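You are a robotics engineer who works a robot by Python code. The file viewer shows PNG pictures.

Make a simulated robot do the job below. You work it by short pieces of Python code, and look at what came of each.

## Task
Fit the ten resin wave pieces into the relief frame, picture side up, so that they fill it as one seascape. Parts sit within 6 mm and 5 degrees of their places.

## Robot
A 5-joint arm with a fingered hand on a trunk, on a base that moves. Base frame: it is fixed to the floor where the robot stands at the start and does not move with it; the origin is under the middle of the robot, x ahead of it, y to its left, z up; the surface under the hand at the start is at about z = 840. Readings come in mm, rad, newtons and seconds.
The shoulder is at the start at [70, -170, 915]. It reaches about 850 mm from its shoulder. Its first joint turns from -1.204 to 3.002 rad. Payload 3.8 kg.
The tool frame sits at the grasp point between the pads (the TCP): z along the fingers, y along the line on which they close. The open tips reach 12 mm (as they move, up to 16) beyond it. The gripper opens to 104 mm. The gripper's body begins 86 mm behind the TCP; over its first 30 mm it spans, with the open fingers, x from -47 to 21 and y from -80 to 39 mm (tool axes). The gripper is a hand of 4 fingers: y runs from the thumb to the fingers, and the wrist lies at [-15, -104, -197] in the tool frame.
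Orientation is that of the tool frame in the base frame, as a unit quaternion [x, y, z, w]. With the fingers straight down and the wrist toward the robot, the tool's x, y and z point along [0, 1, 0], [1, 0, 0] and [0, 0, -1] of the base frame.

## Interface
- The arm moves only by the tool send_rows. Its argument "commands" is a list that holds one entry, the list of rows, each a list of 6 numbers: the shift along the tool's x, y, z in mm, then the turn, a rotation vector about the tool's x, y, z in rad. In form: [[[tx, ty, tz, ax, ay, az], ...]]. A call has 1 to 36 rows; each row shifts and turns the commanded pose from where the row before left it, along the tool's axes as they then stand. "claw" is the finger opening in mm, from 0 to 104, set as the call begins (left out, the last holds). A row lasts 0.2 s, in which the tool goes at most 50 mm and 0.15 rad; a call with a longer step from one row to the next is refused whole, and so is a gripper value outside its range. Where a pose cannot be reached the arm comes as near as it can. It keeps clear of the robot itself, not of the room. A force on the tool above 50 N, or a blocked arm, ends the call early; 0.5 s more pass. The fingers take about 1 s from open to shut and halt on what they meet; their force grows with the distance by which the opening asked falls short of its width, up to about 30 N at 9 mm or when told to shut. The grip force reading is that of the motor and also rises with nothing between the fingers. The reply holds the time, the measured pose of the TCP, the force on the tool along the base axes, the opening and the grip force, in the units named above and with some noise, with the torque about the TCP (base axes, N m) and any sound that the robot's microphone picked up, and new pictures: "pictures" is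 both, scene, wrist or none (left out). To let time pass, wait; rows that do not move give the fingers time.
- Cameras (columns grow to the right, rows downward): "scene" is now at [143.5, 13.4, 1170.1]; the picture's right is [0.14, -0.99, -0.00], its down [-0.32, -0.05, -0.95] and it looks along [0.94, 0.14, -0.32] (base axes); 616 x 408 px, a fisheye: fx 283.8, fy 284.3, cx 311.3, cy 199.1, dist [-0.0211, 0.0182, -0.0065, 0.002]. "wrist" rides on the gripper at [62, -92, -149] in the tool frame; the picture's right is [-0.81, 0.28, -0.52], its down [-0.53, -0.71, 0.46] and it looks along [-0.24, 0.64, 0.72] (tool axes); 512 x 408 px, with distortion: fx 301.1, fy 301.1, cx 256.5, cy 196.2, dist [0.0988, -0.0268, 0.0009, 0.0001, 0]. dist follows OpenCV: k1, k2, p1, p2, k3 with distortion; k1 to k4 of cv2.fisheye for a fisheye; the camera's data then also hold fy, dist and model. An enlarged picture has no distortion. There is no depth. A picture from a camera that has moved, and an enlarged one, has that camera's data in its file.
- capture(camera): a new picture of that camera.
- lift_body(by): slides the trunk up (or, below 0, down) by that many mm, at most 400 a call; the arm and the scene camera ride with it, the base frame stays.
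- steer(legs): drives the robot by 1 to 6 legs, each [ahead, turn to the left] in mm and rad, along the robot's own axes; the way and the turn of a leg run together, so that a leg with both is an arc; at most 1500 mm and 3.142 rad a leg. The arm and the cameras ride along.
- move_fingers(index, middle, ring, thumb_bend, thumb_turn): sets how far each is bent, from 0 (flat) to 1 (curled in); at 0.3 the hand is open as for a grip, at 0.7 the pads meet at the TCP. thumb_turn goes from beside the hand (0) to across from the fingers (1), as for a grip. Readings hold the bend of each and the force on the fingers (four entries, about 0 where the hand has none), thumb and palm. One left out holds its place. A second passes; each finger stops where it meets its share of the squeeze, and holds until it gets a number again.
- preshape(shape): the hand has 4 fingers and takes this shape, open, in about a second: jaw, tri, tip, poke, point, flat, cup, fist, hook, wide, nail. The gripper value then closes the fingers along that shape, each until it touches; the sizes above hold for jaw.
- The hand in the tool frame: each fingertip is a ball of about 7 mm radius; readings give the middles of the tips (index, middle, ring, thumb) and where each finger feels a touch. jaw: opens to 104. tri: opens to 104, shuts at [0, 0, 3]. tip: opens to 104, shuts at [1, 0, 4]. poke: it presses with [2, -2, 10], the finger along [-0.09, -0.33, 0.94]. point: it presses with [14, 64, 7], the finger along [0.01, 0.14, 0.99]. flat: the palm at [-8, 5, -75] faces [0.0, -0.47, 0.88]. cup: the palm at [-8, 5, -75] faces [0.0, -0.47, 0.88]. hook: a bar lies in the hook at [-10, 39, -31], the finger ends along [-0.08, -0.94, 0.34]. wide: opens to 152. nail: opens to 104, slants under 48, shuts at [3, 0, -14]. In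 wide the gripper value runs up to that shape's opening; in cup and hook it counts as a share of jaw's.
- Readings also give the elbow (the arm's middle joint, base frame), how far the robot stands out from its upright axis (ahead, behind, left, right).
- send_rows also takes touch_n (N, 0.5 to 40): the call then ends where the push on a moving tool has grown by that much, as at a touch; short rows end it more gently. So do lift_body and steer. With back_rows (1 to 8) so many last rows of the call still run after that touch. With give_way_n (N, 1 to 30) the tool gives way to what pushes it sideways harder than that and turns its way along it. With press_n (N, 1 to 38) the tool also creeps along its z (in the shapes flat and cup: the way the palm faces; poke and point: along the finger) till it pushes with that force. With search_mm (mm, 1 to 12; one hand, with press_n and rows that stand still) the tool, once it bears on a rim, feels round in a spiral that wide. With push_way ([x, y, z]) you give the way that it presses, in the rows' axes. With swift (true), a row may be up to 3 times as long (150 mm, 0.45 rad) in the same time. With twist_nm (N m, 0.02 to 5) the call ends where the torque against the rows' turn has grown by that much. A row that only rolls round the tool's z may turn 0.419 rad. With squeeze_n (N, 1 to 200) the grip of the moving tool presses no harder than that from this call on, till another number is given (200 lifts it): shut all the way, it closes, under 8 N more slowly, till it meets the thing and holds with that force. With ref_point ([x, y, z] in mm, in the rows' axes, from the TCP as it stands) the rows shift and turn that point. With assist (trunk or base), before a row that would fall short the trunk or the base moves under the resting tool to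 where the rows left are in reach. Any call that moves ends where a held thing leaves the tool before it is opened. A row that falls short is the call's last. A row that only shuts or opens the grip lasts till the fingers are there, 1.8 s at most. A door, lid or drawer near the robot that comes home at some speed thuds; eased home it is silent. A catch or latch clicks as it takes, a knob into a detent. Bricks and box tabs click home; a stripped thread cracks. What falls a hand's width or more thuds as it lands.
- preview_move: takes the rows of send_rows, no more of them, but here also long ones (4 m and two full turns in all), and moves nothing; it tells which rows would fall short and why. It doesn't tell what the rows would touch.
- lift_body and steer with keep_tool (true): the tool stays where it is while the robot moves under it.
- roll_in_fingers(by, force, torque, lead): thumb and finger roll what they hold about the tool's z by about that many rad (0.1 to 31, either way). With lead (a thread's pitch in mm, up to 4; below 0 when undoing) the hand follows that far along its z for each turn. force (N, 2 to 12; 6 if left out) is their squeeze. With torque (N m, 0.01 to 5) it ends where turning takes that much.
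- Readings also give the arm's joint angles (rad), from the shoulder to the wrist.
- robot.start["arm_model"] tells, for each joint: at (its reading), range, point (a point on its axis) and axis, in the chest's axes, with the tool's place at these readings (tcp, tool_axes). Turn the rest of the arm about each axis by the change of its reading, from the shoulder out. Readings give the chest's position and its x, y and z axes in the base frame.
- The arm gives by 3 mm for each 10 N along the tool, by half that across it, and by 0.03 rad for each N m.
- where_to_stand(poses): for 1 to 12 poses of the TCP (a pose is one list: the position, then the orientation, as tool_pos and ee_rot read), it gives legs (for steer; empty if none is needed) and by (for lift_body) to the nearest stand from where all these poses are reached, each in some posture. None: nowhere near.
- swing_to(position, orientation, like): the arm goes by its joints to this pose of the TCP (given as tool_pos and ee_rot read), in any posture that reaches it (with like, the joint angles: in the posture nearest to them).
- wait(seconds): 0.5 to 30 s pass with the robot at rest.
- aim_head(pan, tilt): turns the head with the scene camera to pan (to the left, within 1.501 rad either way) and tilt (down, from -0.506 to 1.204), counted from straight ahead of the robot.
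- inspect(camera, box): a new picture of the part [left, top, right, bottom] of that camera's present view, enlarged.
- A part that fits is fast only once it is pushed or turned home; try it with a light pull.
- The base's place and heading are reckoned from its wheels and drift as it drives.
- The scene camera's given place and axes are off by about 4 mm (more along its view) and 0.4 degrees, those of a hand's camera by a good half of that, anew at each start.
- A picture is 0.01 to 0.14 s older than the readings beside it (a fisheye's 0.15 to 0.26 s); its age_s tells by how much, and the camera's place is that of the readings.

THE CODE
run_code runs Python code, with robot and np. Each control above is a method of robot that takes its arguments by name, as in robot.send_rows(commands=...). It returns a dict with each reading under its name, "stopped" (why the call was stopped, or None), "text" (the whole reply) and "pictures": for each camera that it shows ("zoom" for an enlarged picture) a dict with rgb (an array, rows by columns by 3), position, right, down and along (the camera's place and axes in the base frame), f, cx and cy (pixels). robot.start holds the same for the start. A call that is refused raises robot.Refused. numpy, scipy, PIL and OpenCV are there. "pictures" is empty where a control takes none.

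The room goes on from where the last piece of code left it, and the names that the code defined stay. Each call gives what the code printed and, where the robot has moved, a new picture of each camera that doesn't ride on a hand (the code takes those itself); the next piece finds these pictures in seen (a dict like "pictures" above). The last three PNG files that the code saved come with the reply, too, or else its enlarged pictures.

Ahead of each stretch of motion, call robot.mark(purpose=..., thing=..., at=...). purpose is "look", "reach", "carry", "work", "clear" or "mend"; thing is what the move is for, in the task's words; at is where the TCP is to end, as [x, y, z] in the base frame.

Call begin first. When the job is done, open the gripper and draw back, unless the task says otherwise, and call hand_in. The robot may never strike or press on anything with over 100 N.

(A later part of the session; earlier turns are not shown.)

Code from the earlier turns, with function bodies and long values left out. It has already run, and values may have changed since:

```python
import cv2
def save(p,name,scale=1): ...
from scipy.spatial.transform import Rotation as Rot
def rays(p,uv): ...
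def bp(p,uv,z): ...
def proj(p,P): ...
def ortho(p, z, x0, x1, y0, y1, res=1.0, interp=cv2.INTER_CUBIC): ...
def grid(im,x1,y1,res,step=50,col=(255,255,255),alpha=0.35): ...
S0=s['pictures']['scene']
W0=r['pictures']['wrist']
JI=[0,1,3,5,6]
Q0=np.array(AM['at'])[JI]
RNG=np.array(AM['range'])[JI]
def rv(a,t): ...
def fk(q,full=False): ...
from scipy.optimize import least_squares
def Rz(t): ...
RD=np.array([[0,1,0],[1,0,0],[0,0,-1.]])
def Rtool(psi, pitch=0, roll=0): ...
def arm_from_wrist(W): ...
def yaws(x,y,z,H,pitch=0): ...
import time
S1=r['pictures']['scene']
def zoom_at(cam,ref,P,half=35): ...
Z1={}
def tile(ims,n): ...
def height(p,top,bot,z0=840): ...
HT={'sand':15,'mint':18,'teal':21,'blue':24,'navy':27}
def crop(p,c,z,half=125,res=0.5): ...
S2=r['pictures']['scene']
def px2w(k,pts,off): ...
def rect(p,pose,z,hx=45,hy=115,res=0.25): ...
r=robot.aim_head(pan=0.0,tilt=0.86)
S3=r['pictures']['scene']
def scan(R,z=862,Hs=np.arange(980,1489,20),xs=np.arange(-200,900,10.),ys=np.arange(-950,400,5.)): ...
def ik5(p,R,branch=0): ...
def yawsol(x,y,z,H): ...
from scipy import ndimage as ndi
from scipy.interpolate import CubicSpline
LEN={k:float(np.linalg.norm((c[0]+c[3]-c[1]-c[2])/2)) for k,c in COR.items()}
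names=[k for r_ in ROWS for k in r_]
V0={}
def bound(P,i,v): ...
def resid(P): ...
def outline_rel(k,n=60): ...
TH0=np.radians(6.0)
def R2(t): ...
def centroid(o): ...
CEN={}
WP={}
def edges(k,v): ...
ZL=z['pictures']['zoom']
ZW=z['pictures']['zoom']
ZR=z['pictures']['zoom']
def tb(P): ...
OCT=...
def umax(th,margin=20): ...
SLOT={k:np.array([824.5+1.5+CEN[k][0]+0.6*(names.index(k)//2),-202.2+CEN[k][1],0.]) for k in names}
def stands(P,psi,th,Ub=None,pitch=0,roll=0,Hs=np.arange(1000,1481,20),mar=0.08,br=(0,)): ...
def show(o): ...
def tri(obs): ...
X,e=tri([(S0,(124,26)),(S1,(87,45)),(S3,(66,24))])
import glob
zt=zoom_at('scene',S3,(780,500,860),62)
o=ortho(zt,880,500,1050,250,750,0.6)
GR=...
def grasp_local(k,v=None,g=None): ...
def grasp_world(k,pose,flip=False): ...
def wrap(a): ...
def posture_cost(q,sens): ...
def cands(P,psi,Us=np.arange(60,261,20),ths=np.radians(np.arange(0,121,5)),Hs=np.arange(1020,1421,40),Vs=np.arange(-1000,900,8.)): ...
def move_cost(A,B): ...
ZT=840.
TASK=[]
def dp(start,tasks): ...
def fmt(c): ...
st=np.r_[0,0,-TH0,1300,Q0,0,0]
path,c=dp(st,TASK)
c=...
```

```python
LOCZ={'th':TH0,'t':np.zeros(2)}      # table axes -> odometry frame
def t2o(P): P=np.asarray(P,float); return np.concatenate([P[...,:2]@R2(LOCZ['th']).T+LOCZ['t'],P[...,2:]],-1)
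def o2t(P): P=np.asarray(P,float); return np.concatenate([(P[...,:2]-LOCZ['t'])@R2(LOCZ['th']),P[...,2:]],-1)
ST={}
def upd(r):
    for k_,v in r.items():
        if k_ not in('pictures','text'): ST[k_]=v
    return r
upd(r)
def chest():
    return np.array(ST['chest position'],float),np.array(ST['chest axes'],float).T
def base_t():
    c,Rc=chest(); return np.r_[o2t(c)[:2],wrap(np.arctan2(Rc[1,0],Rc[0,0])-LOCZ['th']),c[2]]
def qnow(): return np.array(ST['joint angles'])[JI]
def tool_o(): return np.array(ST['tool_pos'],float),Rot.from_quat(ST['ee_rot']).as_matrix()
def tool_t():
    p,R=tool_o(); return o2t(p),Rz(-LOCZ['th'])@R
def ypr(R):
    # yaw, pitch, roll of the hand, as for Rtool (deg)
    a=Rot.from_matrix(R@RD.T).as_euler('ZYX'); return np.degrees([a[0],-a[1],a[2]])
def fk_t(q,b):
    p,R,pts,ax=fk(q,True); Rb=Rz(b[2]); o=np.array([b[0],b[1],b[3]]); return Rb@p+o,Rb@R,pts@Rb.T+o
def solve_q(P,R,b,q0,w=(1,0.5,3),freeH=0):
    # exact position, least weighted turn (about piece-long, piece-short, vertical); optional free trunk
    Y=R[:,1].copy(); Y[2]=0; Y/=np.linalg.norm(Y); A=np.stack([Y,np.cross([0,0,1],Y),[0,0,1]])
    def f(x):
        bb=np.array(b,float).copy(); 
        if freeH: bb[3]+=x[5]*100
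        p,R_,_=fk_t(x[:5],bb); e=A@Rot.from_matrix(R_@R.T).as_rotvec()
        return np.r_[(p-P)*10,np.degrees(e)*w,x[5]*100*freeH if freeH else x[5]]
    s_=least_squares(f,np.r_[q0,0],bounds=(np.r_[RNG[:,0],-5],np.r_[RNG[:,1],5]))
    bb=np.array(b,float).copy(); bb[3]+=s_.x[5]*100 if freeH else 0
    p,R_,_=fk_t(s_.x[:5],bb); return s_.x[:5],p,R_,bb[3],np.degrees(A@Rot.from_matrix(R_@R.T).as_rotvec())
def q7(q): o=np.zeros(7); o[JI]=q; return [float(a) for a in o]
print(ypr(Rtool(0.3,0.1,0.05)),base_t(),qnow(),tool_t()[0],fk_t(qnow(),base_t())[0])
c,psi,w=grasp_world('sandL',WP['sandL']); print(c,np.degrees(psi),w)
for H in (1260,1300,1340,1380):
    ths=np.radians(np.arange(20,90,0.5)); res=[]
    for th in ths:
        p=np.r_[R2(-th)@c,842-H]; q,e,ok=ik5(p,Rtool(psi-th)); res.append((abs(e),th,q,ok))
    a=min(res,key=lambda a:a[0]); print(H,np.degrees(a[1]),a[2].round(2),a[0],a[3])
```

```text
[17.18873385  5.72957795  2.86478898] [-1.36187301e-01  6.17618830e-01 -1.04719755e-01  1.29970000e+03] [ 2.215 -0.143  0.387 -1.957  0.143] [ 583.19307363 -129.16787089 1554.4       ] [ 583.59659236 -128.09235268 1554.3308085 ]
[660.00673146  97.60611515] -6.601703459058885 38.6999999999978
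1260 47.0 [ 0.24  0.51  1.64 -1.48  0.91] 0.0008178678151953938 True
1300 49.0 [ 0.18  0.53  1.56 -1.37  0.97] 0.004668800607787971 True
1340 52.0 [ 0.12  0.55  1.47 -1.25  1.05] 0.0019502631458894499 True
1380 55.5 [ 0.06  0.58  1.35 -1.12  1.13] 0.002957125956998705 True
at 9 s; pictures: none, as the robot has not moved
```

```python
def brief(r):
    upd(r); p,R=tool_t(); b=base_t()
    print(f"t{ST['t']} stop={r.get('stopped')} tcp{p.round(1)} ypr{ypr(R).round(1)} base{b[:2].round(1)} th{np.degrees(b[2]):.1f} H{b[3]:.1f} q{qnow().round(2)} w{ST['gripper_width']} F{ST['ft_force']} ff{ST['finger_force']}")
    return r
def quat_o(Rt): return [float(a) for a in Rot.from_matrix(Rz(LOCZ['th'])@Rt).as_quat()]
def L(a): return [float(round(x,3)) for x in a]
def path_check(q0,q1,b,n=21):
    out=[]
    for s_ in np.linspace(0,1,n):
        p,R,pts=fk_t(q0+(q1-q0)*s_,b); out.append(np.r_[p,pts[2],pts[3]])
    out=np.array(out); return out
c,psi,w=grasp_world('sandL',WP['sandL'])
robot.mark(purpose='reach',thing='long sand wave piece',at=L(t2o([*c,843])))
r=brief(robot.steer(legs=[[0,float(np.radians(55))]]))
b=base_t(); q,p,R,_,e=solve_q(np.r_[c,925],Rtool(psi),b,np.array([0.18,0.53,1.56,-1.37,0.97])); print(q,e)
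print(path_check(qnow(),q,b,9).round())
```

```text
t11.8 stop=None tcp[ 444.   403.5 1552.2] ypr[48.8 -0.   0. ] base[0.3 0.6] th48.8 H1299.7 q[ 2.22 -0.14  0.38 -1.95  0.14] w103.8 F[-0.2, -1.0, 0.7] ff0.1
[ 0.21465234  0.59048992  1.77776459 -1.58377881  0.9564416 ] [-0.85550238 -3.94256988 -0.06607512]
[[ 443.  404. 1554.  302.  162. 1526.  385.  315. 1751.]
 [ 522.  422. 1473.  359.  180. 1458.  474.  330. 1671.]
 [ 592.  420. 1378.  402.  182. 1378.  544.  329. 1577.]
 [ 647.  395. 1276.  430.  166. 1294.  593.  312. 1477.]
 [ 684.  350. 1177.  442.  133. 1213.  619.  282. 1380.]
 [ 703.  290. 1088.  439.   85. 1141.  624.  241. 1291.]
 [ 704.  223. 1016.  424.   24. 1084.  610.  194. 1217.]
 [ 689.  157.  962.  402.  -45. 1047.  582.  146. 1158.]
 [ 660.   98.  925.  375. -116. 1031.  542.   99. 1115.]]
at 12 s; pictures: scene
```

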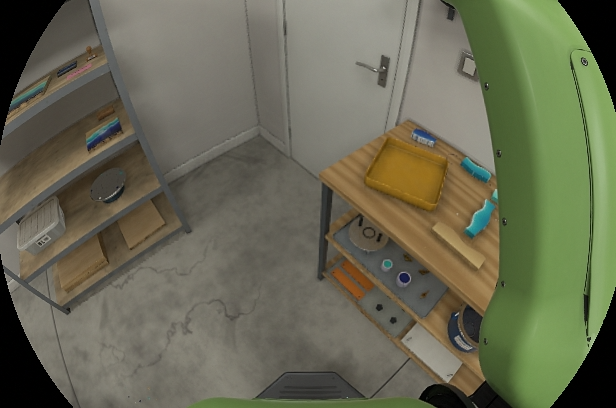

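```python
z=robot.inspect(camera='scene',box=[65,95,145,165]); save(z['pictures']['zoom'],'z.png')
r=brief(robot.preshape(shape='tri')); print(r['fingertips'],r['bend'])
r=brief(robot.swing_to(position=L(t2o(p)),orientation=quat_o(R),like=q7(q)))
r=brief(robot.aim_head(pan=-0.6,tilt=0.8)); S4=r['pictures']['scene']
W1=robot.capture(camera='wrist')['pictures']['wrist']; save(W1,'w.png',2)
```

```text
t12.7 stop=None tcp[ 444.   403.2 1552.2] ypr[48.7 -0.   0. ] base[-0.1  0.6] th48.7 H1299.7 q[ 2.22 -0.14  0.38 -1.95  0.14] w101.9 F[0.9, 0.0, 0.0] ff0.1
[[8.1, 57.6, 3.6], [-8.9, 59.3, 4.1], [-25.1, -8.9, -52.6], [0.4, -59.3, 1.8]] [0.31, 0.3, 0.93, 0.3, 0.97]
Traceback (most recent call last):
  File "code23", line 3, in <module>
    r=brief(robot.swing_to(position=L(t2o(p)),orientation=quat_o(R),like=q7(q)))
            ~~~~~~~~~~~~~~^^^^^^^^^^^^^^^^^^^^^^^^^^^^^^^^^^^^^^^^^^^^^^^^^^^^^
Refused: it found no way there; nothing moved
at 13 s; pictures: scene, z.png
```

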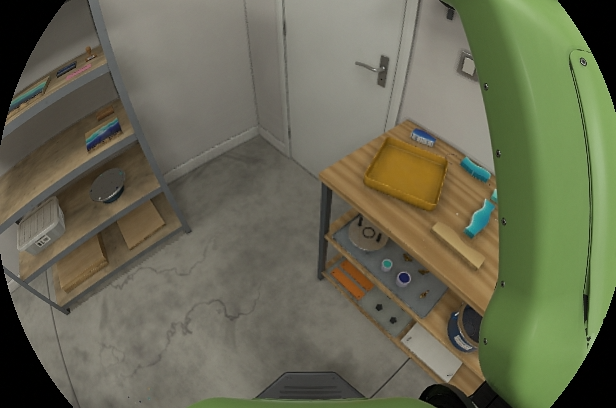

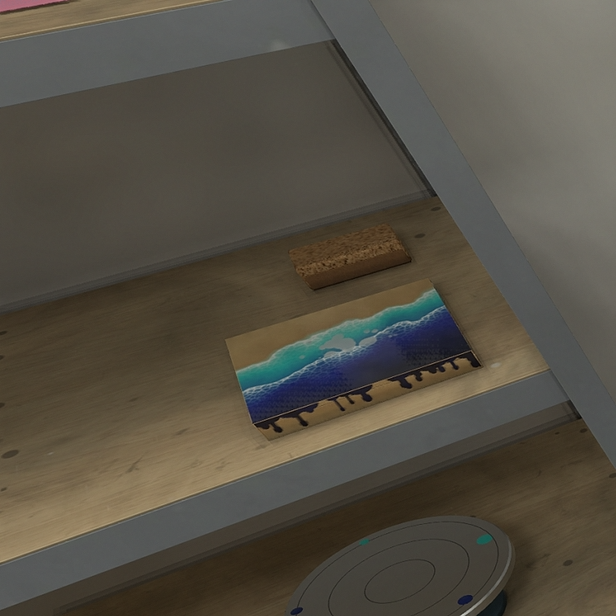

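```python
def rows_from(poses,start=None):
    p0,R0=start if start is not None else tool_t(); rows=[]
    for p,R in poses:
        rows.append(L(R0.T@(p-p0))+[float(round(x,5)) for x in Rot.from_matrix(R0.T@R).as_rotvec()]); p0,R0=p,R
    return rows
def resample(fun,step=44,astep=0.13,ease=True,nmin=1):
    ss=np.linspace(0,1,161); ps=[fun(s_) for s_ in ss]
    d=[max(np.linalg.norm(b[0]-a[0])/step,np.linalg.norm(Rot.from_matrix(a[1].T@b[1]).as_rotvec())/astep) for a,b in zip(ps[:-1],ps[1:])]
    cum=np.r_[0,np.cumsum(d)]; tot=cum[-1]
    n=max(nmin,int(np.ceil(tot))+(2 if ease and tot>1.5 else 0)); wts=np.ones(n)
    if ease and n>=4: wts[0]=0.5; wts[-1]=0.35; wts[-2]=0.75
    while tot/wts.sum()>1: wts=np.insert(wts,len(wts)//2,1.0)
    tg=np.cumsum(wts)/wts.sum()*tot
    return [fun(np.interp(t,cum,ss)) for t in tg]
def joint_path(qs,b,**kw):
    qs=np.array(qs)
    if len(qs)==2: f=lambda s_: qs[0]+(qs[1]-qs[0])*s_
    else:
        from scipy.interpolate import PchipInterpolator
        d=np.r_[0,np.cumsum(np.linalg.norm(np.diff(qs,axis=0),axis=1)**0.7)]; f=PchipInterpolator(d/d[-1],qs)
    return resample(lambda s_: fk_t(f(s_),b)[:2],**kw)
b=base_t(); q,p,R,_,e=solve_q(np.r_[c,925],Rtool(psi),b,q)
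poses=joint_path([qnow(),q],b); rows=rows_from(poses); print(len(rows))
pv=robot.preview_move(commands=[rows]); print(pv['text'])
```

```text
22
every row is in reach
fingertips at the last pose, as now bent (base frame): [[703.0, 173.0, 928.0], [704.0, 156.0, 927.0], [634.0, 142.0, 978.0], [587.0, 166.0, 921.0]]
at 13 s; pictures: scene
```

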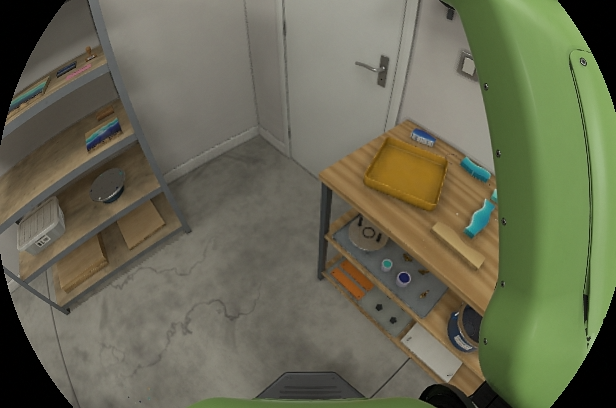

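```python
r=brief(robot.send_rows(commands=[rows],claw=60)); print(r['fingertips'],r['bend']); print('aim',p.round(1),ypr(R).round(1),q.round(2))
r=brief(robot.aim_head(pan=-0.6,tilt=0.8)); S4=r['pictures']['scene']
W1=robot.capture(camera='wrist')['pictures']['wrist']; save(W1,'w.png',2)
```

```text
t17.5 stop=None tcp[659.1  96.1 929.1] ypr[-6.9  4.  -0.7] base[0.  0.4] th48.7 H1299.7 q[ 0.22  0.59  1.79 -1.6   0.96] w59.7 F[0.3, 0.1, -0.4] ff0.0
[[9.5, 36.7, 4.3], [-8.9, 36.6, 3.7], [-25.6, -7.3, -56.5], [0.2, -38.4, 2.2]] [0.47, 0.47, 0.95, 0.47, 1.0]
aim [660.   97.6 925. ] [-6.6  3.9 -0.9] [ 0.22  0.59  1.78 -1.58  0.95]
t18.9 stop=None tcp[659.   96.5 929.1] ypr[-7.   3.9 -0.8] base[0.1 0.5] th48.7 H1299.7 q[ 0.22  0.59  1.78 -1.6   0.96] w59.7 F[-0.5, -0.1, 0.1] ff0.2
at 19 s; pictures: scene, w.png
```

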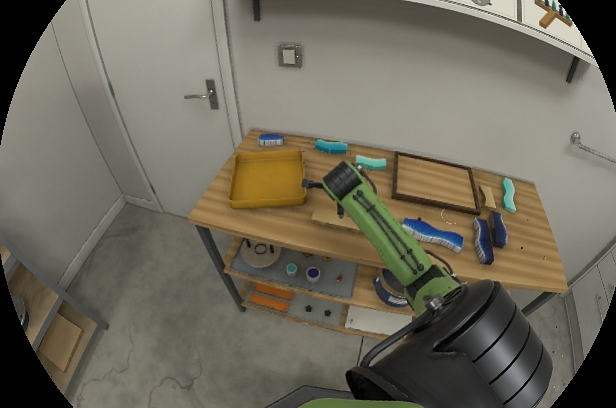

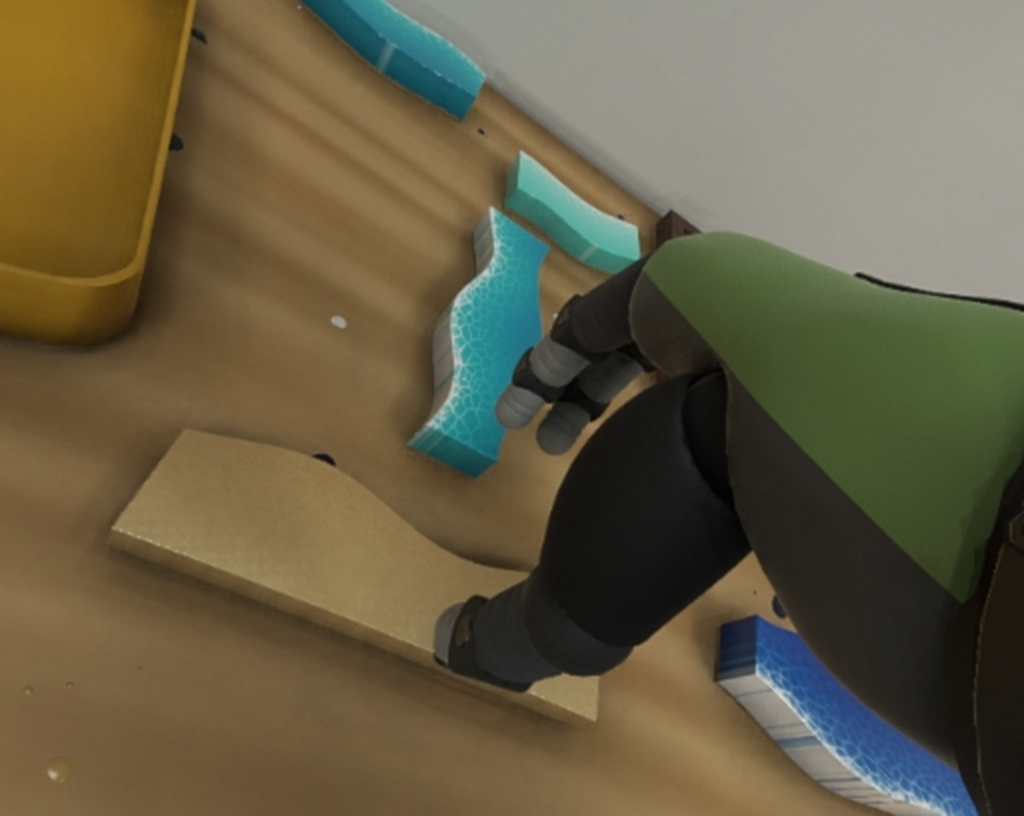

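```python
CAL={'scene':np.zeros(6),'wrist':np.zeros(6)}   # position offset (camera axes, mm), rotation (deg)
STAND={0:np.array([TH0,0,0.]),1:np.array([TH0,0,0.])}; CUR=1
def tag(p,cam,stand=None):
    p=dict(p); p['cam']=cam; p['stand']=CUR if stand is None else stand
    if stand is None: p['tool']=tool_o(); p['tips']=np.array(ST['fingertips'])
    return p
def fix(p,cal=None,stand=None):
    cal=CAL[p['cam']] if cal is None else cal; s_=STAND[p['stand']] if stand is None else stand
    Rc=np.stack([p['right'],p['down'],p['along']],1); U_,_,Vt=np.linalg.svd(Rc); Rc=U_@Vt
    pos=p['position']+Rc@cal[:3]; Rc=Rc@Rot.from_rotvec(np.radians(cal[3:])).as_matrix()
    Rb=Rz(-s_[0]); pos=Rb@(pos-np.r_[s_[1:],0]); Rc=Rb@Rc
    o=dict(p); o.update(position=pos,right=Rc[:,0],down=Rc[:,1],along=Rc[:,2]); return o
def piece_pts(k,step=3.0):
    # outline samples (u,v) and outward normals in the piece's axes
    row=names.index(k)//2; v0,v1=V0[k]+LEN[k]/2-CEN[k][1],V0[k]-LEN[k]/2-CEN[k][1]
    v=np.arange(v1+3,v0-2.5,step); a,b=edges(k,v); a2,b2=edges(k,v+0.1); P=[];N=[]
    for u,s_,sg in ((a,(a2-a)/0.1,-1),(b,(b2-b)/0.1,1)):
        P.append(np.stack([u,v],1)); n=np.stack([np.ones_like(v),-s_],1)*sg; N.append(n/np.linalg.norm(n,axis=1,keepdims=True))
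    for ve,sg in ((v0,1),(v1,-1)):
        a,b=edges(k,ve); u=np.arange(a+3,b-2.5,step*0.6); P.append(np.stack([u,0*u+ve],1)); N.append(np.tile([0,sg*1.],(len(u),1)))
    return np.concatenate(P),np.concatenate(N)
PP={k:piece_pts(k) for k in names}
GEO={'zt':840.,'sand':15.,'mint':18.,'teal':21.,'blue':24.,'navy':27.,'frame':18.,'su':1.,'sv':1.,'fu':229.7,'fv':305.8,'rim':14.,'floor':8.}
FR=np.array([939.3,-202.2,0.])
def frame_unit(step=5.):
    # rows: (axis, sign, outer?, along fraction)
    o=[]
    for ax,n in ((0,56),(1,42)):
        for sg in (-1,1):
            for outer in (0,1):
                for f in np.linspace(-0.96,0.96,n): o.append((ax,sg,outer,f))
    return np.array(o)
FU=frame_unit()
def model_pts(obj,pose,geo,idx=None,z0=0):
    if obj=='frame':
        F=FU if idx is None else FU[idx]; ax,sg,outer,f=F.T; h=np.array([geo['fu'],geo['fv']])/2
        d=np.where(ax==0,h[0],h[1])+outer*geo['rim']; al=f*np.where(ax==0,h[1],h[0])
        P=np.stack([np.where(ax==0,sg*d,al),np.where(ax==0,al,sg*d)],1); s_=sg*(2*outer-1)
        N=np.stack([np.where(ax==0,s_,0),np.where(ax==0,0,s_)],1); z=geo['zt']+geo['frame']
    else:
        P,N=PP[obj]
        if idx is not None: P,N=P[idx],N[idx]
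        P=P*[geo['su'],geo['sv']]; z=geo['zt']+geo[obj[:4]]+z0
    if len(pose)==3:
        Rr=R2(pose[2]); P=np.c_[P@Rr.T+pose[:2],np.full(len(P),z)]; N=np.c_[N@Rr.T,np.zeros(len(P))]
    else:   # full pose of the top face: (R,t)
        P=np.c_[P,np.zeros(len(P))]@pose[0].T+pose[1]; N=np.c_[N,np.zeros(len(P))]@pose[0].T
    return P,N
def prep(p):
    if 'lab' not in p:
        p['lab']=ndi.gaussian_filter(cv2.cvtColor(p['rgb'],cv2.COLOR_RGB2LAB).astype(np.float32),(0.7,0.7,0))
    return p
HANDPOLY=np.array([(316,132),(335,116),(375,116),(512,150),(512,408),(478,385),(420,352),(385,305),(372,278),(322,322),(306,342),(272,342),(262,350),(222,345),(208,322),(222,296),(260,280),(272,240),(262,222),(243,214),(243,190),(258,172),(282,145)],np.float32)
WREF={k_:W1[k_] for k_ in ('f','fy','cx','cy','dist','model')}
def hand_mask(pf,P,grow=4):
    if pf['cam']!='wrist': return np.zeros(len(P),bool)
    w_=dict(pf); w_.update(WREF); uv=proj(w_,P)
    m=np.array([cv2.pointPolygonTest(HANDPOLY,(float(a),float(b)),True)>-grow for a,b in uv])
    if 'tips' in pf:
        s_=STAND[pf['stand']]; pt,Rt=pf['tool']; Rb=Rz(-s_[0])
        for tp in pf['tips'][[0,1,3]]:
            for dz in (0,-12,-25):
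                X=Rb@(pt+Rt@(tp+[0,0,dz])-np.r_[s_[1:],0]); c_=proj(w_,[X])[0]; rad=9*301/np.linalg.norm(X-pf['position'])
                m|=np.linalg.norm(uv-c_,axis=1)<rad+grow
    return m
def measure(p,obj,pose,win=2.0,z0=0,thr=2.0,keep=None):
    prep(p); pf=fix(p); P,N=model_pts(obj,pose,GEO,z0=z0); T=np.cross([0,0,1],N) if len(pose)==3 else np.cross(pose[0][:,2],N)
    uv=proj(pf,P); t=proj(pf,P+T)-uv; t/=np.linalg.norm(t,axis=1,keepdims=True); n=np.stack([t[:,1],-t[:,0]],1)
    sc=((proj(pf,P+N)-uv)*n).sum(1); n*=np.sign(sc)[:,None]; sc=np.abs(sc)
    H,W=p['rgb'].shape[:2]; wpx=np.maximum(win*sc,1.5)
    ok=(uv[:,0]>wpx+4)&(uv[:,0]<W-wpx-5)&(uv[:,1]>wpx+4)&(uv[:,1]<H-wpx-5)&~hand_mask(pf,P)
    if keep is not None: ok&=keep(P,N,pf)
    idx=np.where(ok)[0]
    if len(idx)==0: return None
    ss=np.linspace(-1,1,41); off=ss[None]*wpx[idx,None]
    def samp(o):
        acc=0
        for a in (-2,-1,0,1,2):
            X=uv[idx,None]+n[idx,None]*o[...,None]+a*t[idx,None]
            acc=acc+cv2.remap(p['lab'],X[...,0].astype(np.float32),X[...,1].astype(np.float32),cv2.INTER_LINEAR)
        return acc/5
    g=np.linalg.norm((samp(off+0.7)-samp(off-0.7))*[0.8,1.3,1.3],axis=-1)/1.4
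    j=(g*np.exp(-(ss/1.3)**2)).argmax(1); gm=g[np.arange(len(idx)),j]; good=(gm>thr)&(j>0)&(j<40)
    idx=idx[good]; o=off[np.arange(len(j)),j][good]
    if len(idx)==0: return None
    return dict(p=p,obj=obj,idx=idx,uv=uv[idx]+n[idx]*o[:,None],n=n[idx],sc=sc[idx],z0=z0,g=gm[good])
def res_of(m,pose,geo=None,cal=None,stand=None):
    P,_=model_pts(m['obj'],pose,GEO if geo is None else geo,m['idx'],m['z0'])
    return ((proj(fix(m['p'],cal,stand),P)-m['uv'])*m['n']).sum(1)/m['sc']
def coarse(pics,obj,pose,rng=8,arng=3,z0=0):
    best=(-1,)
    pre=[]
    for p in pics:
        prep(p)
        if 'gx' not in p:
            l=ndi.gaussian_filter(p['lab'],(1.0,1.0,0))*[0.8,1.3,1.3]; p['gx']=np.gradient(l,axis=1).astype(np.float32); p['gy']=np.gradient(l,axis=0).astype(np.float32)
        pre.append((p,fix(p)))
    D=np.array([(a,b) for a in np.arange(-rng,rng+.1,0.7) for b in np.arange(-rng,rng+.1,0.7)])
    for da in np.radians(np.arange(-arng,arng+.1,0.6)):
        ps=pose+[0,0,da]; P,N=model_pts(obj,ps,GEO,z0=z0); tot=0
        for p,pf in pre:
            ok=~hand_mask(pf,P); P_=P[ok]; N_=N[ok]
            if len(P_)<5: continue
            uv0=proj(pf,P_); t=proj(pf,P_+np.cross([0,0,1],N_))-uv0; t/=np.linalg.norm(t,axis=1,keepdims=True)
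            uv=proj(pf,(P_[None]+np.c_[D,np.zeros(len(D))][:,None]).reshape(-1,3)).reshape(len(D),-1,2).astype(np.float32)
            gx=cv2.remap(p['gx'],uv[...,0],uv[...,1],cv2.INTER_LINEAR); gy=cv2.remap(p['gy'],uv[...,0],uv[...,1],cv2.INTER_LINEAR)
            tot=tot+np.minimum(np.linalg.norm(gx*t[None,:,1,None]-gy*t[None,:,0,None],axis=-1),5).sum(1)
        i=np.argmax(tot)
        if tot[i]>best[0]: best=(tot[i],ps+np.r_[D[i],0])
    return best[1]
def fit_obj(pics,obj,pose,rng=8,arng=3,z0=0,keep=None):
    pose=coarse(pics,obj,np.array(pose,float),rng,arng,z0) if rng else np.array(pose,float)
    for win in (2.5,1.5,1.2):
        ms=[m for m in (measure(p,obj,pose,win,z0,keep=keep) for p in pics) if m]
        s_=least_squares(lambda x: np.concatenate([res_of(m,x) for m in ms]),pose,loss='soft_l1',f_scale=0.3,x_scale=[1,1,0.01]); pose=s_.x
    r_=np.concatenate([res_of(m,pose) for m in ms])
    return pose,ms,(len(r_),round(float(np.median(np.abs(r_))),2))
def draw(p,items,ms=()):
    im=p['rgb'].copy(); pf=fix(p)
    for it in items:
        P,_=model_pts(it[0],it[1],GEO,z0=it[2] if len(it)>2 else 0)
        for u,v in proj(pf,P):
            if abs(u)<2000 and abs(v)<2000: cv2.circle(im,(int(u*16),int(v*16)),14,(255,0,0),-1,cv2.LINE_AA,4)
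    return im
def shot(cam,Pts=None,pad=12,ref=None):
    if Pts is None: return tag(robot.capture(camera=cam)['pictures'][cam],cam)
    ref=ref or shot(cam); uv=proj(fix(ref),Pts); H,W=ref['rgb'].shape[:2]
    lo=np.clip(uv.min(0)-pad,0,[W-20,H-20]); hi=np.clip(uv.max(0)+pad,20,[W,H])
    return tag(robot.inspect(camera=cam,box=[int(lo[0]),int(lo[1]),int(hi[0]),int(hi[1])])['pictures']['zoom'],cam)
def mp(k,pose=None,z0=0): return model_pts(k,(FR if k=='frame' else WP[k]) if pose is None else pose,GEO,z0=z0)[0]
OBS=[]
for k in names+['frame']: OBS.append((tag(Z1[k],'scene',0),[k]))
W0t=tag(W0,'wrist',0); OBS.append((W0t,['tealL','mintS','blueL']))
refw=shot('wrist'); refs=shot('scene')
new=[(shot('wrist',mp('sandL'),ref=refw),['sandL']),(shot('wrist',np.r_[mp('tealL'),mp('mintS')],ref=refw),['tealL','mintS'])]
for k in ['frame','blueS','tealS','mintL','sandS','navyL','navyS']: new.append((shot('scene',mp(k),pad=8,ref=refs),[k]))
OBS+=new
save(tile([draw(p,[(k,FR if k=='frame' else WP[k]) for k in ks]) for p,ks in new[:6]],3),'a.png')
for p,ks in OBS:
    for k in ks:
        p0=FR if k=='frame' else WP[k]; ps,ms,inf=fit_obj([p],k,p0,rng=10,arng=1.2); print(p['cam'],p['stand'],k,(ps-p0)[:2].round(1),np.degrees(ps-p0)[2].round(2),inf)
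```

```text
scene 0 sandL [-0.   0.1] 0.01 (169, 0.12)
scene 0 sandS [0.6 0. ] 0.16 (123, 0.06)
scene 0 mintS [-0.1  0. ] -0.11 (117, 0.19)
scene 0 mintL [-0.2  0.1] -0.02 (164, 0.09)
scene 0 tealL [ 0.2 -0.1] -0.0 (159, 0.12)
scene 0 tealS [-0.3 -0.1] -0.11 (123, 0.19)
scene 0 blueS [-0.   0.3] 1.16 (100, 0.2)
scene 0 blueL [-0.2  0.3] -0.21 (173, 0.17)
scene 0 navyL [0.2 0. ] 0.04 (149, 0.07)
scene 0 navyS [-0.  0.] 0.01 (131, 0.06)
scene 0 frame [0.3 0.4] 0.1 (390, 0.18)
wrist 0 tealL [-4.8 -2.9] -0.15 (152, 0.13)
wrist 0 mintS [-6.9 -2.8] -0.2 (117, 0.14)
wrist 0 blueL [-4.6 -0.1] -0.02 (121, 0.12)
wrist 1 sandL [ -1.4 -10.9] -0.6 (109, 0.12)
wrist 1 tealL [  9.5 -10.2] -0.29 (82, 0.34)
wrist 1 mintS [ -3.4 -10.8] -2.01 (83, 0.38)
scene 1 frame [ 1.8 -9.3] -0.5 (392, 0.23)
scene 1 blueS [ 8.9 -8.6] 0.6 (99, 0.25)
scene 1 tealS [ 6.1 -9.8] -0.75 (123, 0.28)
scene 1 mintL [-2.6 -9.8] -0.55 (164, 0.12)
scene 1 sandS [-0.4 -9.4] -0.37 (123, 0.13)
scene 1 navyL [-0.8 -7.3] -0.55 (149, 0.08)
scene 1 navyS [-1.5 -7.8] -0.61 (131, 0.06)
at 19 s; pictures: a.png
```

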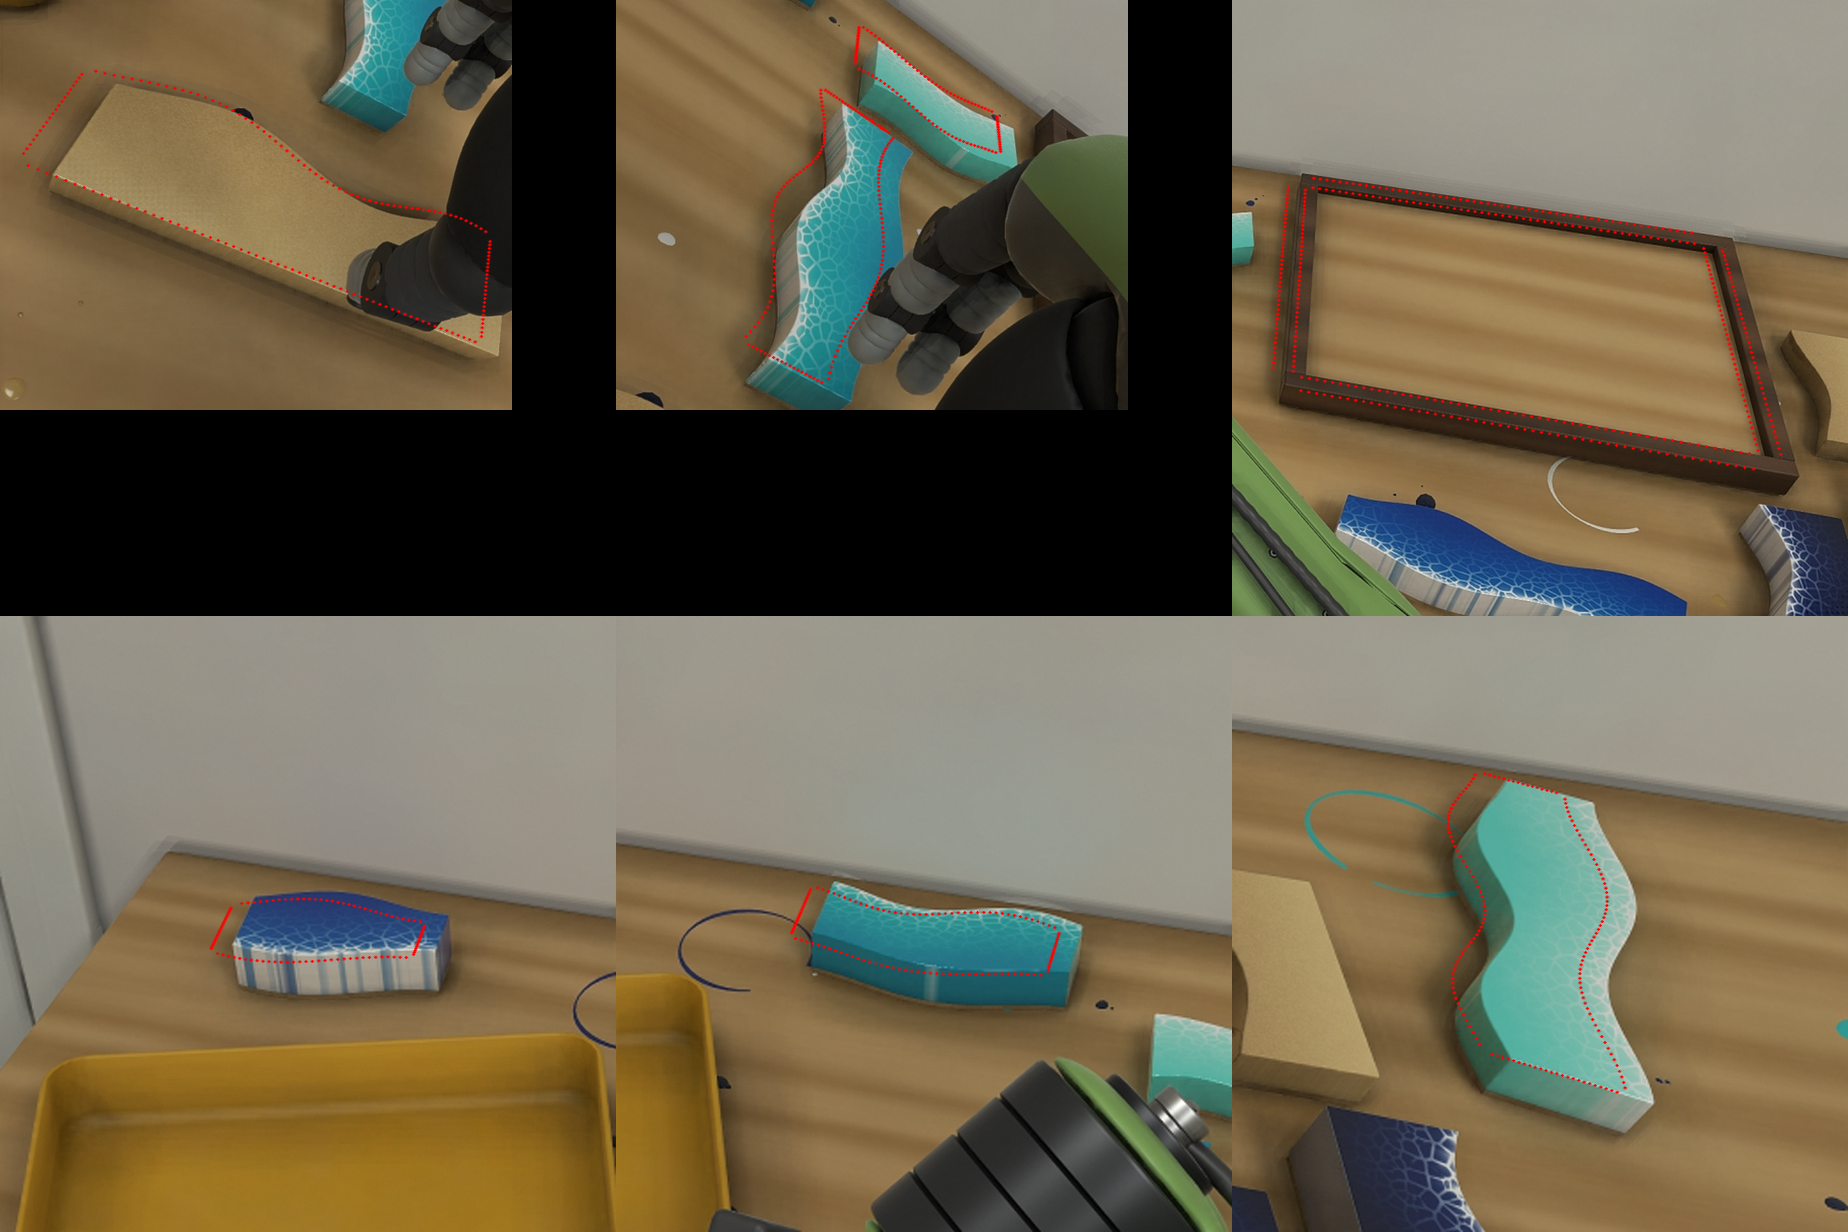

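```python
def apply_corr(dU,dV,dth,about,stand=None):
    # objects seem shifted by (dU,dV) and turned by dth about 'about' -> correct the stand
    s_=STAND[CUR if stand is None else stand]; about=np.array(about,float)
    th=s_[0]+dth; t=s_[1:]+R2(s_[0])@(about+[dU,dV])-R2(th)@about
    STAND[CUR if stand is None else stand]=np.r_[th,t]; sync()
def sync(): LOCZ['th']=STAND[CUR][0]; LOCZ['t']=STAND[CUR][1:].copy()
apply_corr(1.8,-9.3,np.radians(-0.55),FR[:2])
POSES={k:WP[k].copy() for k in names}   # key 'name' or 'name@n' -> pose
POSES['frame']=FR.copy()
MS=[]
def add_obs(p,key,rng=6,arng=1.2,z0=0,keep=None,verbose=True):
    k=key.split('@')[0]; ps,ms,inf=fit_obj([p],k,POSES[key],rng,arng,z0,keep)
    for m in ms: m['key']=key; MS.append(m)
    if verbose: print(p['cam'],p['stand'],key,(ps-POSES[key])[:2].round(1),np.degrees(ps-POSES[key])[2].round(2),inf)
    return ps
for p,ks in OBS:
    for k in ks: add_obs(p,k,rng=8,verbose=(p['cam']=='wrist'))
GPRI={'zt':(840,4),'sand':(15,1),'mint':(18,1),'teal':(21,1),'blue':(24,1),'navy':(26,2),'frame':(18,1),'su':(1,.02),'sv':(1,.02),'fu':(229.7,3),'fv':(305.8,3),'rim':(14,1),'floor':(8,2)}
EXTRA=[]
from scipy.sparse import lil_matrix
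def vkey(p): return (p['cam'],p['stand'],tuple(np.round(np.array(p['position'])/4)),tuple(np.round(np.array(p['along'])*30)))
VN={}
def bundle(verbose=True,sub=3):
    keys=sorted({m['key'] for m in MS}); sts=sorted({m['p']['stand'] for m in MS}); gk=list(GPRI); vs=sorted({vkey(m['p']) for m in MS})
    x0=[];sl={}
    def put(n,v): v=np.atleast_1d(v); sl[n]=slice(len(x0),len(x0)+len(v)); x0.extend(v)
    for c_ in CAL: put(('c',c_),CAL[c_])
    put('g',[GEO[g] for g in gk])
    for s_ in sts: put(('s',s_),STAND[s_]*[500,1,1])
    for k in keys: put(('k',k),POSES[k]*[1,1,100])
    for v in vs: put(('v',v),VN.get(v,np.zeros(6)))
    x0=np.array(x0,float); ms=[]
    for m in MS:
        m2=dict(m); 
        for f in ('idx','uv','n','sc'): m2[f]=m[f][::sub]
        m2['sig']=np.hypot(0.25,0.6/m2['sc']); ms.append(m2)
    def one(m,x):
        geo=dict(zip(gk,x[sl['g']])); m=dict(m)
        if m['z0']: m['z0']=geo['floor']
        r_=res_of(m,x[sl['k',m['key']]]/[1,1,100],geo,x[sl['c',m['p']['cam']]]+x[sl['v',vkey(m['p'])]],x[sl['s',m['p']['stand']]]/[500,1,1])/m['sig']
        return np.sign(r_)*np.sqrt(2*np.log1p(r_**2/2))
    def pri(x):
        geo=dict(zip(gk,x[sl['g']]))
        o=[x[sl['c','scene']]/[3,3,5,.3,.3,.3],x[sl['c','wrist']]/[2,2,3,.2,.2,.2],[(geo[g]-GPRI[g][0])/GPRI[g][1] for g in gk],x[sl['s',0]][1:]*10,x[sl['k','frame']][2:]*50]
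        o+=[x[sl['v',v]]/([.2,.2,.2,.02,.02,.02] if v[0]=='scene' else [.3,.3,.3,.06,.06,.06]) for v in vs]
        o+=[np.atleast_1d(f(geo,x[sl['c','wrist']],x[sl['c','scene']])) for f in EXTRA]
        return np.concatenate(o)
    x=x0.copy()
    for it in range(7):
        A=np.zeros((len(x),len(x))); g=np.zeros(len(x)); tot=0
        for m in ms:
            cols=np.concatenate([np.arange(len(x))[sl[n]] for n in (('c',m['p']['cam']),'g',('s',m['p']['stand']),('k',m['key']))]); r0=one(m,x); J=[]
            for c_ in cols:
                xx=x.copy(); xx[c_]+=1e-4; J.append((one(m,xx)-r0)/1e-4)
            J=np.array(J).T; J=np.c_[J,J[:,:6]]; cols=np.r_[cols,np.arange(len(x))[sl['v',vkey(m['p'])]]]
            # IRLS on the raw residual
            raw=np.sign(r0)*np.sqrt(2*np.expm1(r0**2/2)); wgt=1/(1+raw**2/2); dr=np.where(np.abs(r0)>1e-6,raw*wgt/np.where(np.abs(r0)>1e-6,r0,1),1); J=J/dr[:,None]
            A[np.ix_(cols,cols)]+=J.T@(J*wgt[:,None]); g[cols]+=J.T@(wgt*raw); tot+=r0@r0
        r0=pri(x); J=np.array([(pri(x+np.eye(len(x))[i]*1e-4)-r0)/1e-4 for i in range(len(x))]).T
        A+=J.T@J+np.eye(len(x))*1e-6; g+=J.T@r0; dx=-np.linalg.solve(A,g); x+=dx
        if np.abs(dx).max()<0.02: break
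    sd=np.sqrt(np.diag(np.linalg.inv(A)))
    for c_ in CAL: CAL[c_]=x[sl['c',c_]].copy()
    GEO.update(dict(zip(gk,x[sl['g']])))
    for s_ in sts: STAND[s_]=x[sl['s',s_]]/[500,1,1]
    for k in keys: POSES[k]=x[sl['k',k]]/[1,1,100]
    for v in vs: VN[v]=x[sl['v',v]].copy()
    sync()
    if verbose:
        print('chi2',round(tot),'n',sum(len(m['idx']) for m in ms),'prior',round(r0@r0,1))
        for c_ in CAL: print(c_,CAL[c_].round(2),sd[sl['c',c_]].round(2))
        print({g:(round(GEO[g],3),round(s_,3)) for g,s_ in zip(gk,sd[sl['g']])}.__repr__().replace('np.float64',''))
        print({s_:(round(float(np.degrees(STAND[s_][0])),2),L(STAND[s_][1:].round(1))) for s_ in sts}); print('frame',POSES['frame'].round(1))
t0=time.time(); bundle(); print(time.time()-t0)
for k in names: print(k,POSES[k][:2].round(1),np.degrees(POSES[k][2]).round(1))
```

```text
wrist 0 tealL [-4.8 -2.9] -0.15 (152, 0.12)
wrist 0 mintS [-6.8 -2.8] -0.21 (117, 0.15)
wrist 0 blueL [-4.6 -0.1] 0.01 (121, 0.13)
wrist 1 sandL [-6.2 -4.3] -0.06 (109, 0.12)
wrist 1 tealL [-6.7 -5. ] -0.06 (123, 0.08)
wrist 1 mintS [-7.5 -5.1] -0.16 (105, 0.2)
chi2 159 n 1240 prior 17.7
scene [-0.85  2.23  3.45 -0.1   0.26  0.16] [1.79 1.56 2.69 0.04 0.11 0.11]
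wrist [ 0.54 -0.43 -0.69 -0.12  0.03  0.06] [1.51 1.53 2.05 0.1  0.1  0.12]
{'zt': ((841.781), (2.042)), 'sand': ((14.784), (0.528)), 'mint': ((17.934), (0.531)), 'teal': ((21.107), (0.492)), 'blue': ((23.891), (0.59)), 'navy': ((26.189), (0.626)), 'frame': ((18.349), (0.738)), 'su': ((0.992), (0.003)), 'sv': ((0.992), (0.003)), 'fu': ((227.036), (0.775)), 'fv': ((302.411), (0.995)), 'rim': ((13.942), (0.088)), 'floor': ((8.0), (2.0))}
{0: (5.85, [0.0, -0.0]), 1: (5.32, [0.8, -0.9])}
frame [ 931.3 -201.2   -0. ]
0.3909761905670166
sandL [659.6 104.8] -1.7
sandS [ 905.7 -420. ] 90.0
mintS [963.4  52.4] -173.8
mintL [ 953.7 -530.2] 76.1
tealL [809.3  95.5] -90.9
tealS [1018.8  216. ] 179.6
blueS [1006.8  469.8] 7.4
blueL [ 672.6 -176.4] -11.8
navyL [ 683.1 -358. ] -89.5
navyS [ 744.1 -429.3] 87.7
at 19 s; pictures: none, as the robot has not moved
```

```python
pt,Rt=tool_t(); tips=pt+np.array(ST['fingertips'])@Rt.T
z=shot('wrist',tips[[0,1]],pad=25,ref=refw); z2=shot('wrist',tips[[3]],pad=35,ref=refw); z3=shot('scene',tips[[0,1,3]],pad=15,ref=refs)
ims=[]
for zz in (z,z2,z3):
    im=zz['rgb'].copy(); pf=fix(zz)
    for T in tips[[0,1,3]]:
        d=T-pf['position']; d/=np.linalg.norm(d); e1=np.cross(d,[0,0,1]); e1/=np.linalg.norm(e1); e2=np.cross(d,e1); a=np.linspace(0,6.283,40)
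        uv=proj(pf,T+7*(np.outer(np.cos(a),e1)+np.outer(np.sin(a),e2))); cv2.polylines(im,[(uv*16).astype(np.int32)],True,(255,0,0),1,cv2.LINE_AA,4)
    ims.append(im)
save(tile(ims,3),'a.png')
print(robot.preview_move(commands=[[[0,0,0,0,0,0]]])['text']); print(t2o(tips).round(1))
```

```text
every row is in reach
fingertips at the last pose, as now bent (base frame): [[683.0, 174.0, 925.0], [682.0, 156.0, 925.0], [634.0, 142.0, 982.0], [608.0, 166.0, 921.0]]
[[682.4 173.7 927.2]
 [681.9 155.3 928. ]
 [633.7 140.3 985.3]
 [607.1 165.8 924.3]]
at 19 s; pictures: scene, a.png
```

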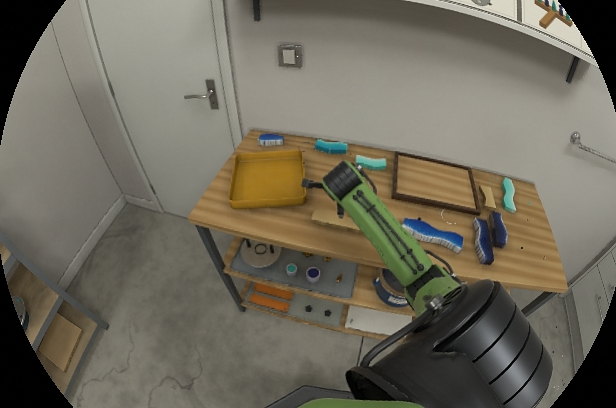

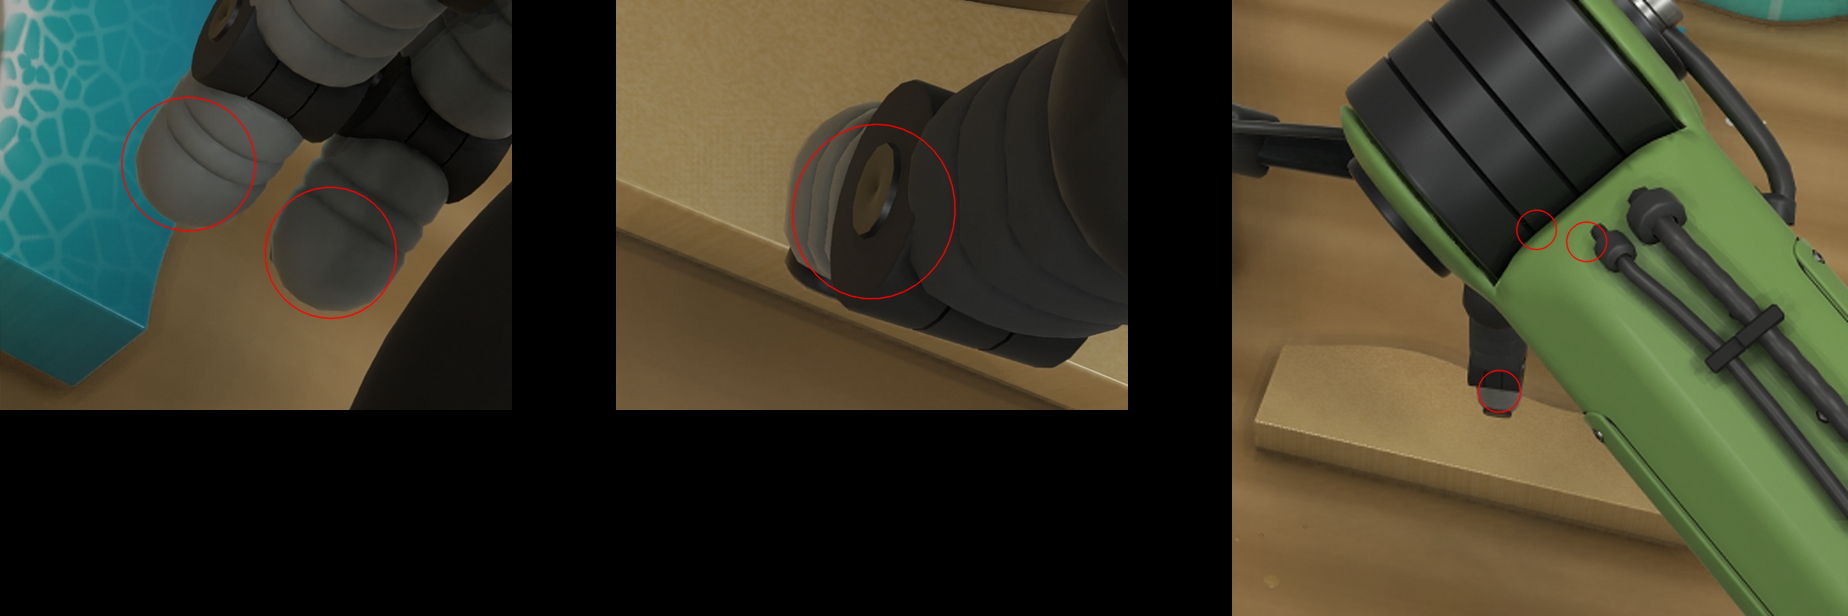

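```python
for row in ([0,0,0,0,0,0],[1000,0,0,0,0,0],[0,1000,0,0,0,0]):
    pv=robot.preview_move(commands=[[row]]); print(pv['text']); print([k for k in pv])
```

```text
every row is in reach
fingertips at the last pose, as now bent (base frame): [[683.0, 174.0, 925.0], [682.0, 156.0, 925.0], [634.0, 142.0, 982.0], [608.0, 166.0, 921.0]]
['stopped', 'text', 'every row is in reach', 'fingertips at the last pose, as now bent (base frame)', 'pictures']
would fall short: row 1 (row 1: the arm can't take that pose from this posture; short by 990.0 mm and 0.017 rad; no clear posture reaches the last pose from here; with assist the robot looks for a place from which the rows are in reach)
fingertips at the last pose, as now bent (base frame): [[693.0, 1174.0, 910.0], [693.0, 1156.0, 910.0], [645.0, 1142.0, 967.0], [618.0, 1166.0, 906.0]]
['stopped', 'text', 'would fall short', 'fingertips at the last pose, as now bent (base frame)', 'pictures']
would fall short: row 1 (row 1: the arm can't take that pose from this posture; short by 988.0 mm and 0.017 rad; no clear posture reaches the last pose from here; with assist the robot looks for a place from which the rows are in reach)
fingertips at the last pose, as now bent (base frame): [[1680.0, 165.0, 993.0], [1680.0, 147.0, 993.0], [1632.0, 132.0, 1050.0], [1605.0, 156.0, 989.0]]
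['stopped', 'text', 'would fall short', 'fingertips at the last pose, as now bent (base frame)', 'pictures']
at 19 s; pictures: scene
```

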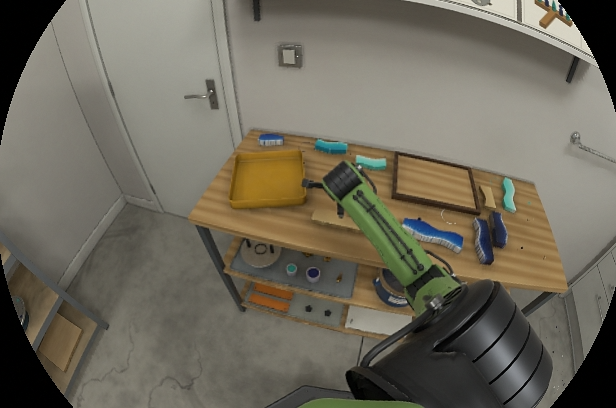

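```python
FTK='fingertips at the last pose, as now bent (base frame)'
def get_cmd():
    g=lambda row: np.array(robot.preview_move(commands=[[row]])[FTK],float)
    A=g([0,0,0,0,0,0]); X=(g([3000,0,0,0,0,0])-A).mean(0); Y=(g([0,3000,0,0,0,0])-A).mean(0)
    X/=np.linalg.norm(X); Y-=X*(X@Y); Y/=np.linalg.norm(Y); R=np.stack([X,Y,np.cross(X,Y)],1)
    p=(A-np.array(ST['fingertips'])@R.T).mean(0)
    return o2t(p),Rz(-LOCZ['th'])@R
def offs():
    pc,Rc=get_cmd(); pm,Rm=tool_t(); return pc,Rc,pm-pc,Rot.from_matrix(Rm@Rc.T).as_rotvec()
def line_path(p0,R0,p1,R1,b,q0,w=(1,0.5,3),via=None,**kw):
    # positions on a line (or a quadratic curve), orientation kept feasible for the 5 joints
    n=9; qs=[]; q=q0; dr=Rot.from_matrix(R1@R0.T).as_rotvec()
    for s_ in np.linspace(0,1,n):
        P=p0+(p1-p0)*s_ if via is None else (1-s_)**2*p0+2*s_*(1-s_)*via+s_*s_*p1
        q,*_=solve_q(P,Rot.from_rotvec(dr*s_).as_matrix()@R0,b,q,w); qs.append(q)
    f=CubicSpline(np.linspace(0,1,n),np.array(qs))
    return resample(lambda s_: fk_t(f(s_),b)[:2],**kw),qs[-1]
pc,Rc,dp_,dr_=offs(); print(pc.round(1),ypr(Rc).round(2),dp_.round(1),np.degrees(dr_).round(2))
print('fk',fk_t(qnow(),base_t())[0].round(1),tool_t()[0].round(1))
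print(solve_q(pc,Rc,base_t(),qnow())[4])
c,psi,w=grasp_world('sandL',POSES['sandL']); print(c,np.degrees(psi),w)
b=base_t()
for z_ in (866,855): print(solve_q(np.r_[c,z_],Rtool(psi),b,qnow())[4])
poses,qe=line_path(pc,Rc,np.r_[c,865]-dp_,Rtool(psi),b,qnow(),step=22,via=np.r_[c,900]-dp_)
rows=rows_from(poses,(pc,Rc)); print(len(rows))
r=brief(robot.send_rows(commands=[rows])); pc,Rc,dp_,dr_=offs(); print(pc.round(1),ypr(Rc).round(2),dp_.round(1),np.degrees(dr_).round(2))
refw=shot('wrist'); z=shot('wrist',mp('sandL',POSES['sandL']),ref=refw); save(draw(z,[('sandL',POSES['sandL'])]),'a.png',2); add_obs(z,'sandL')
```

```text
Traceback (most recent call last):
  File "code30", line 19, in <module>
    pc,Rc,dp_,dr_=offs(); print(pc.round(1),ypr(Rc).round(2),dp_.round(1),np.degrees(dr_).round(2))
                  ~~~~^^
  File "code30", line 10, in offs
    pc,Rc=get_cmd(); pm,Rm=tool_t(); return pc,Rc,pm-pc,Rot.from_matrix(Rm@Rc.T).as_rotvec()
          ~~~~~~~^^
  File "code30", line 5, in get_cmd
    A=g([0,0,0,0,0,0]); X=(g([3000,0,0,0,0,0])-A).mean(0); Y=(g([0,3000,0,0,0,0])-A).mean(0)
                           ~^^^^^^^^^^^^^^^^^^
  File "code30", line 4, in <lambda>
    g=lambda row: np.array(robot.preview_move(commands=[[row]])[FTK],float)
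                           ~~~~~~~~~~~~~~~~~~^^^^^^^^^^^^^^^^^^
Refused: 3000 is not a number from -1500 to 1500
at 19 s; pictures: scene
```

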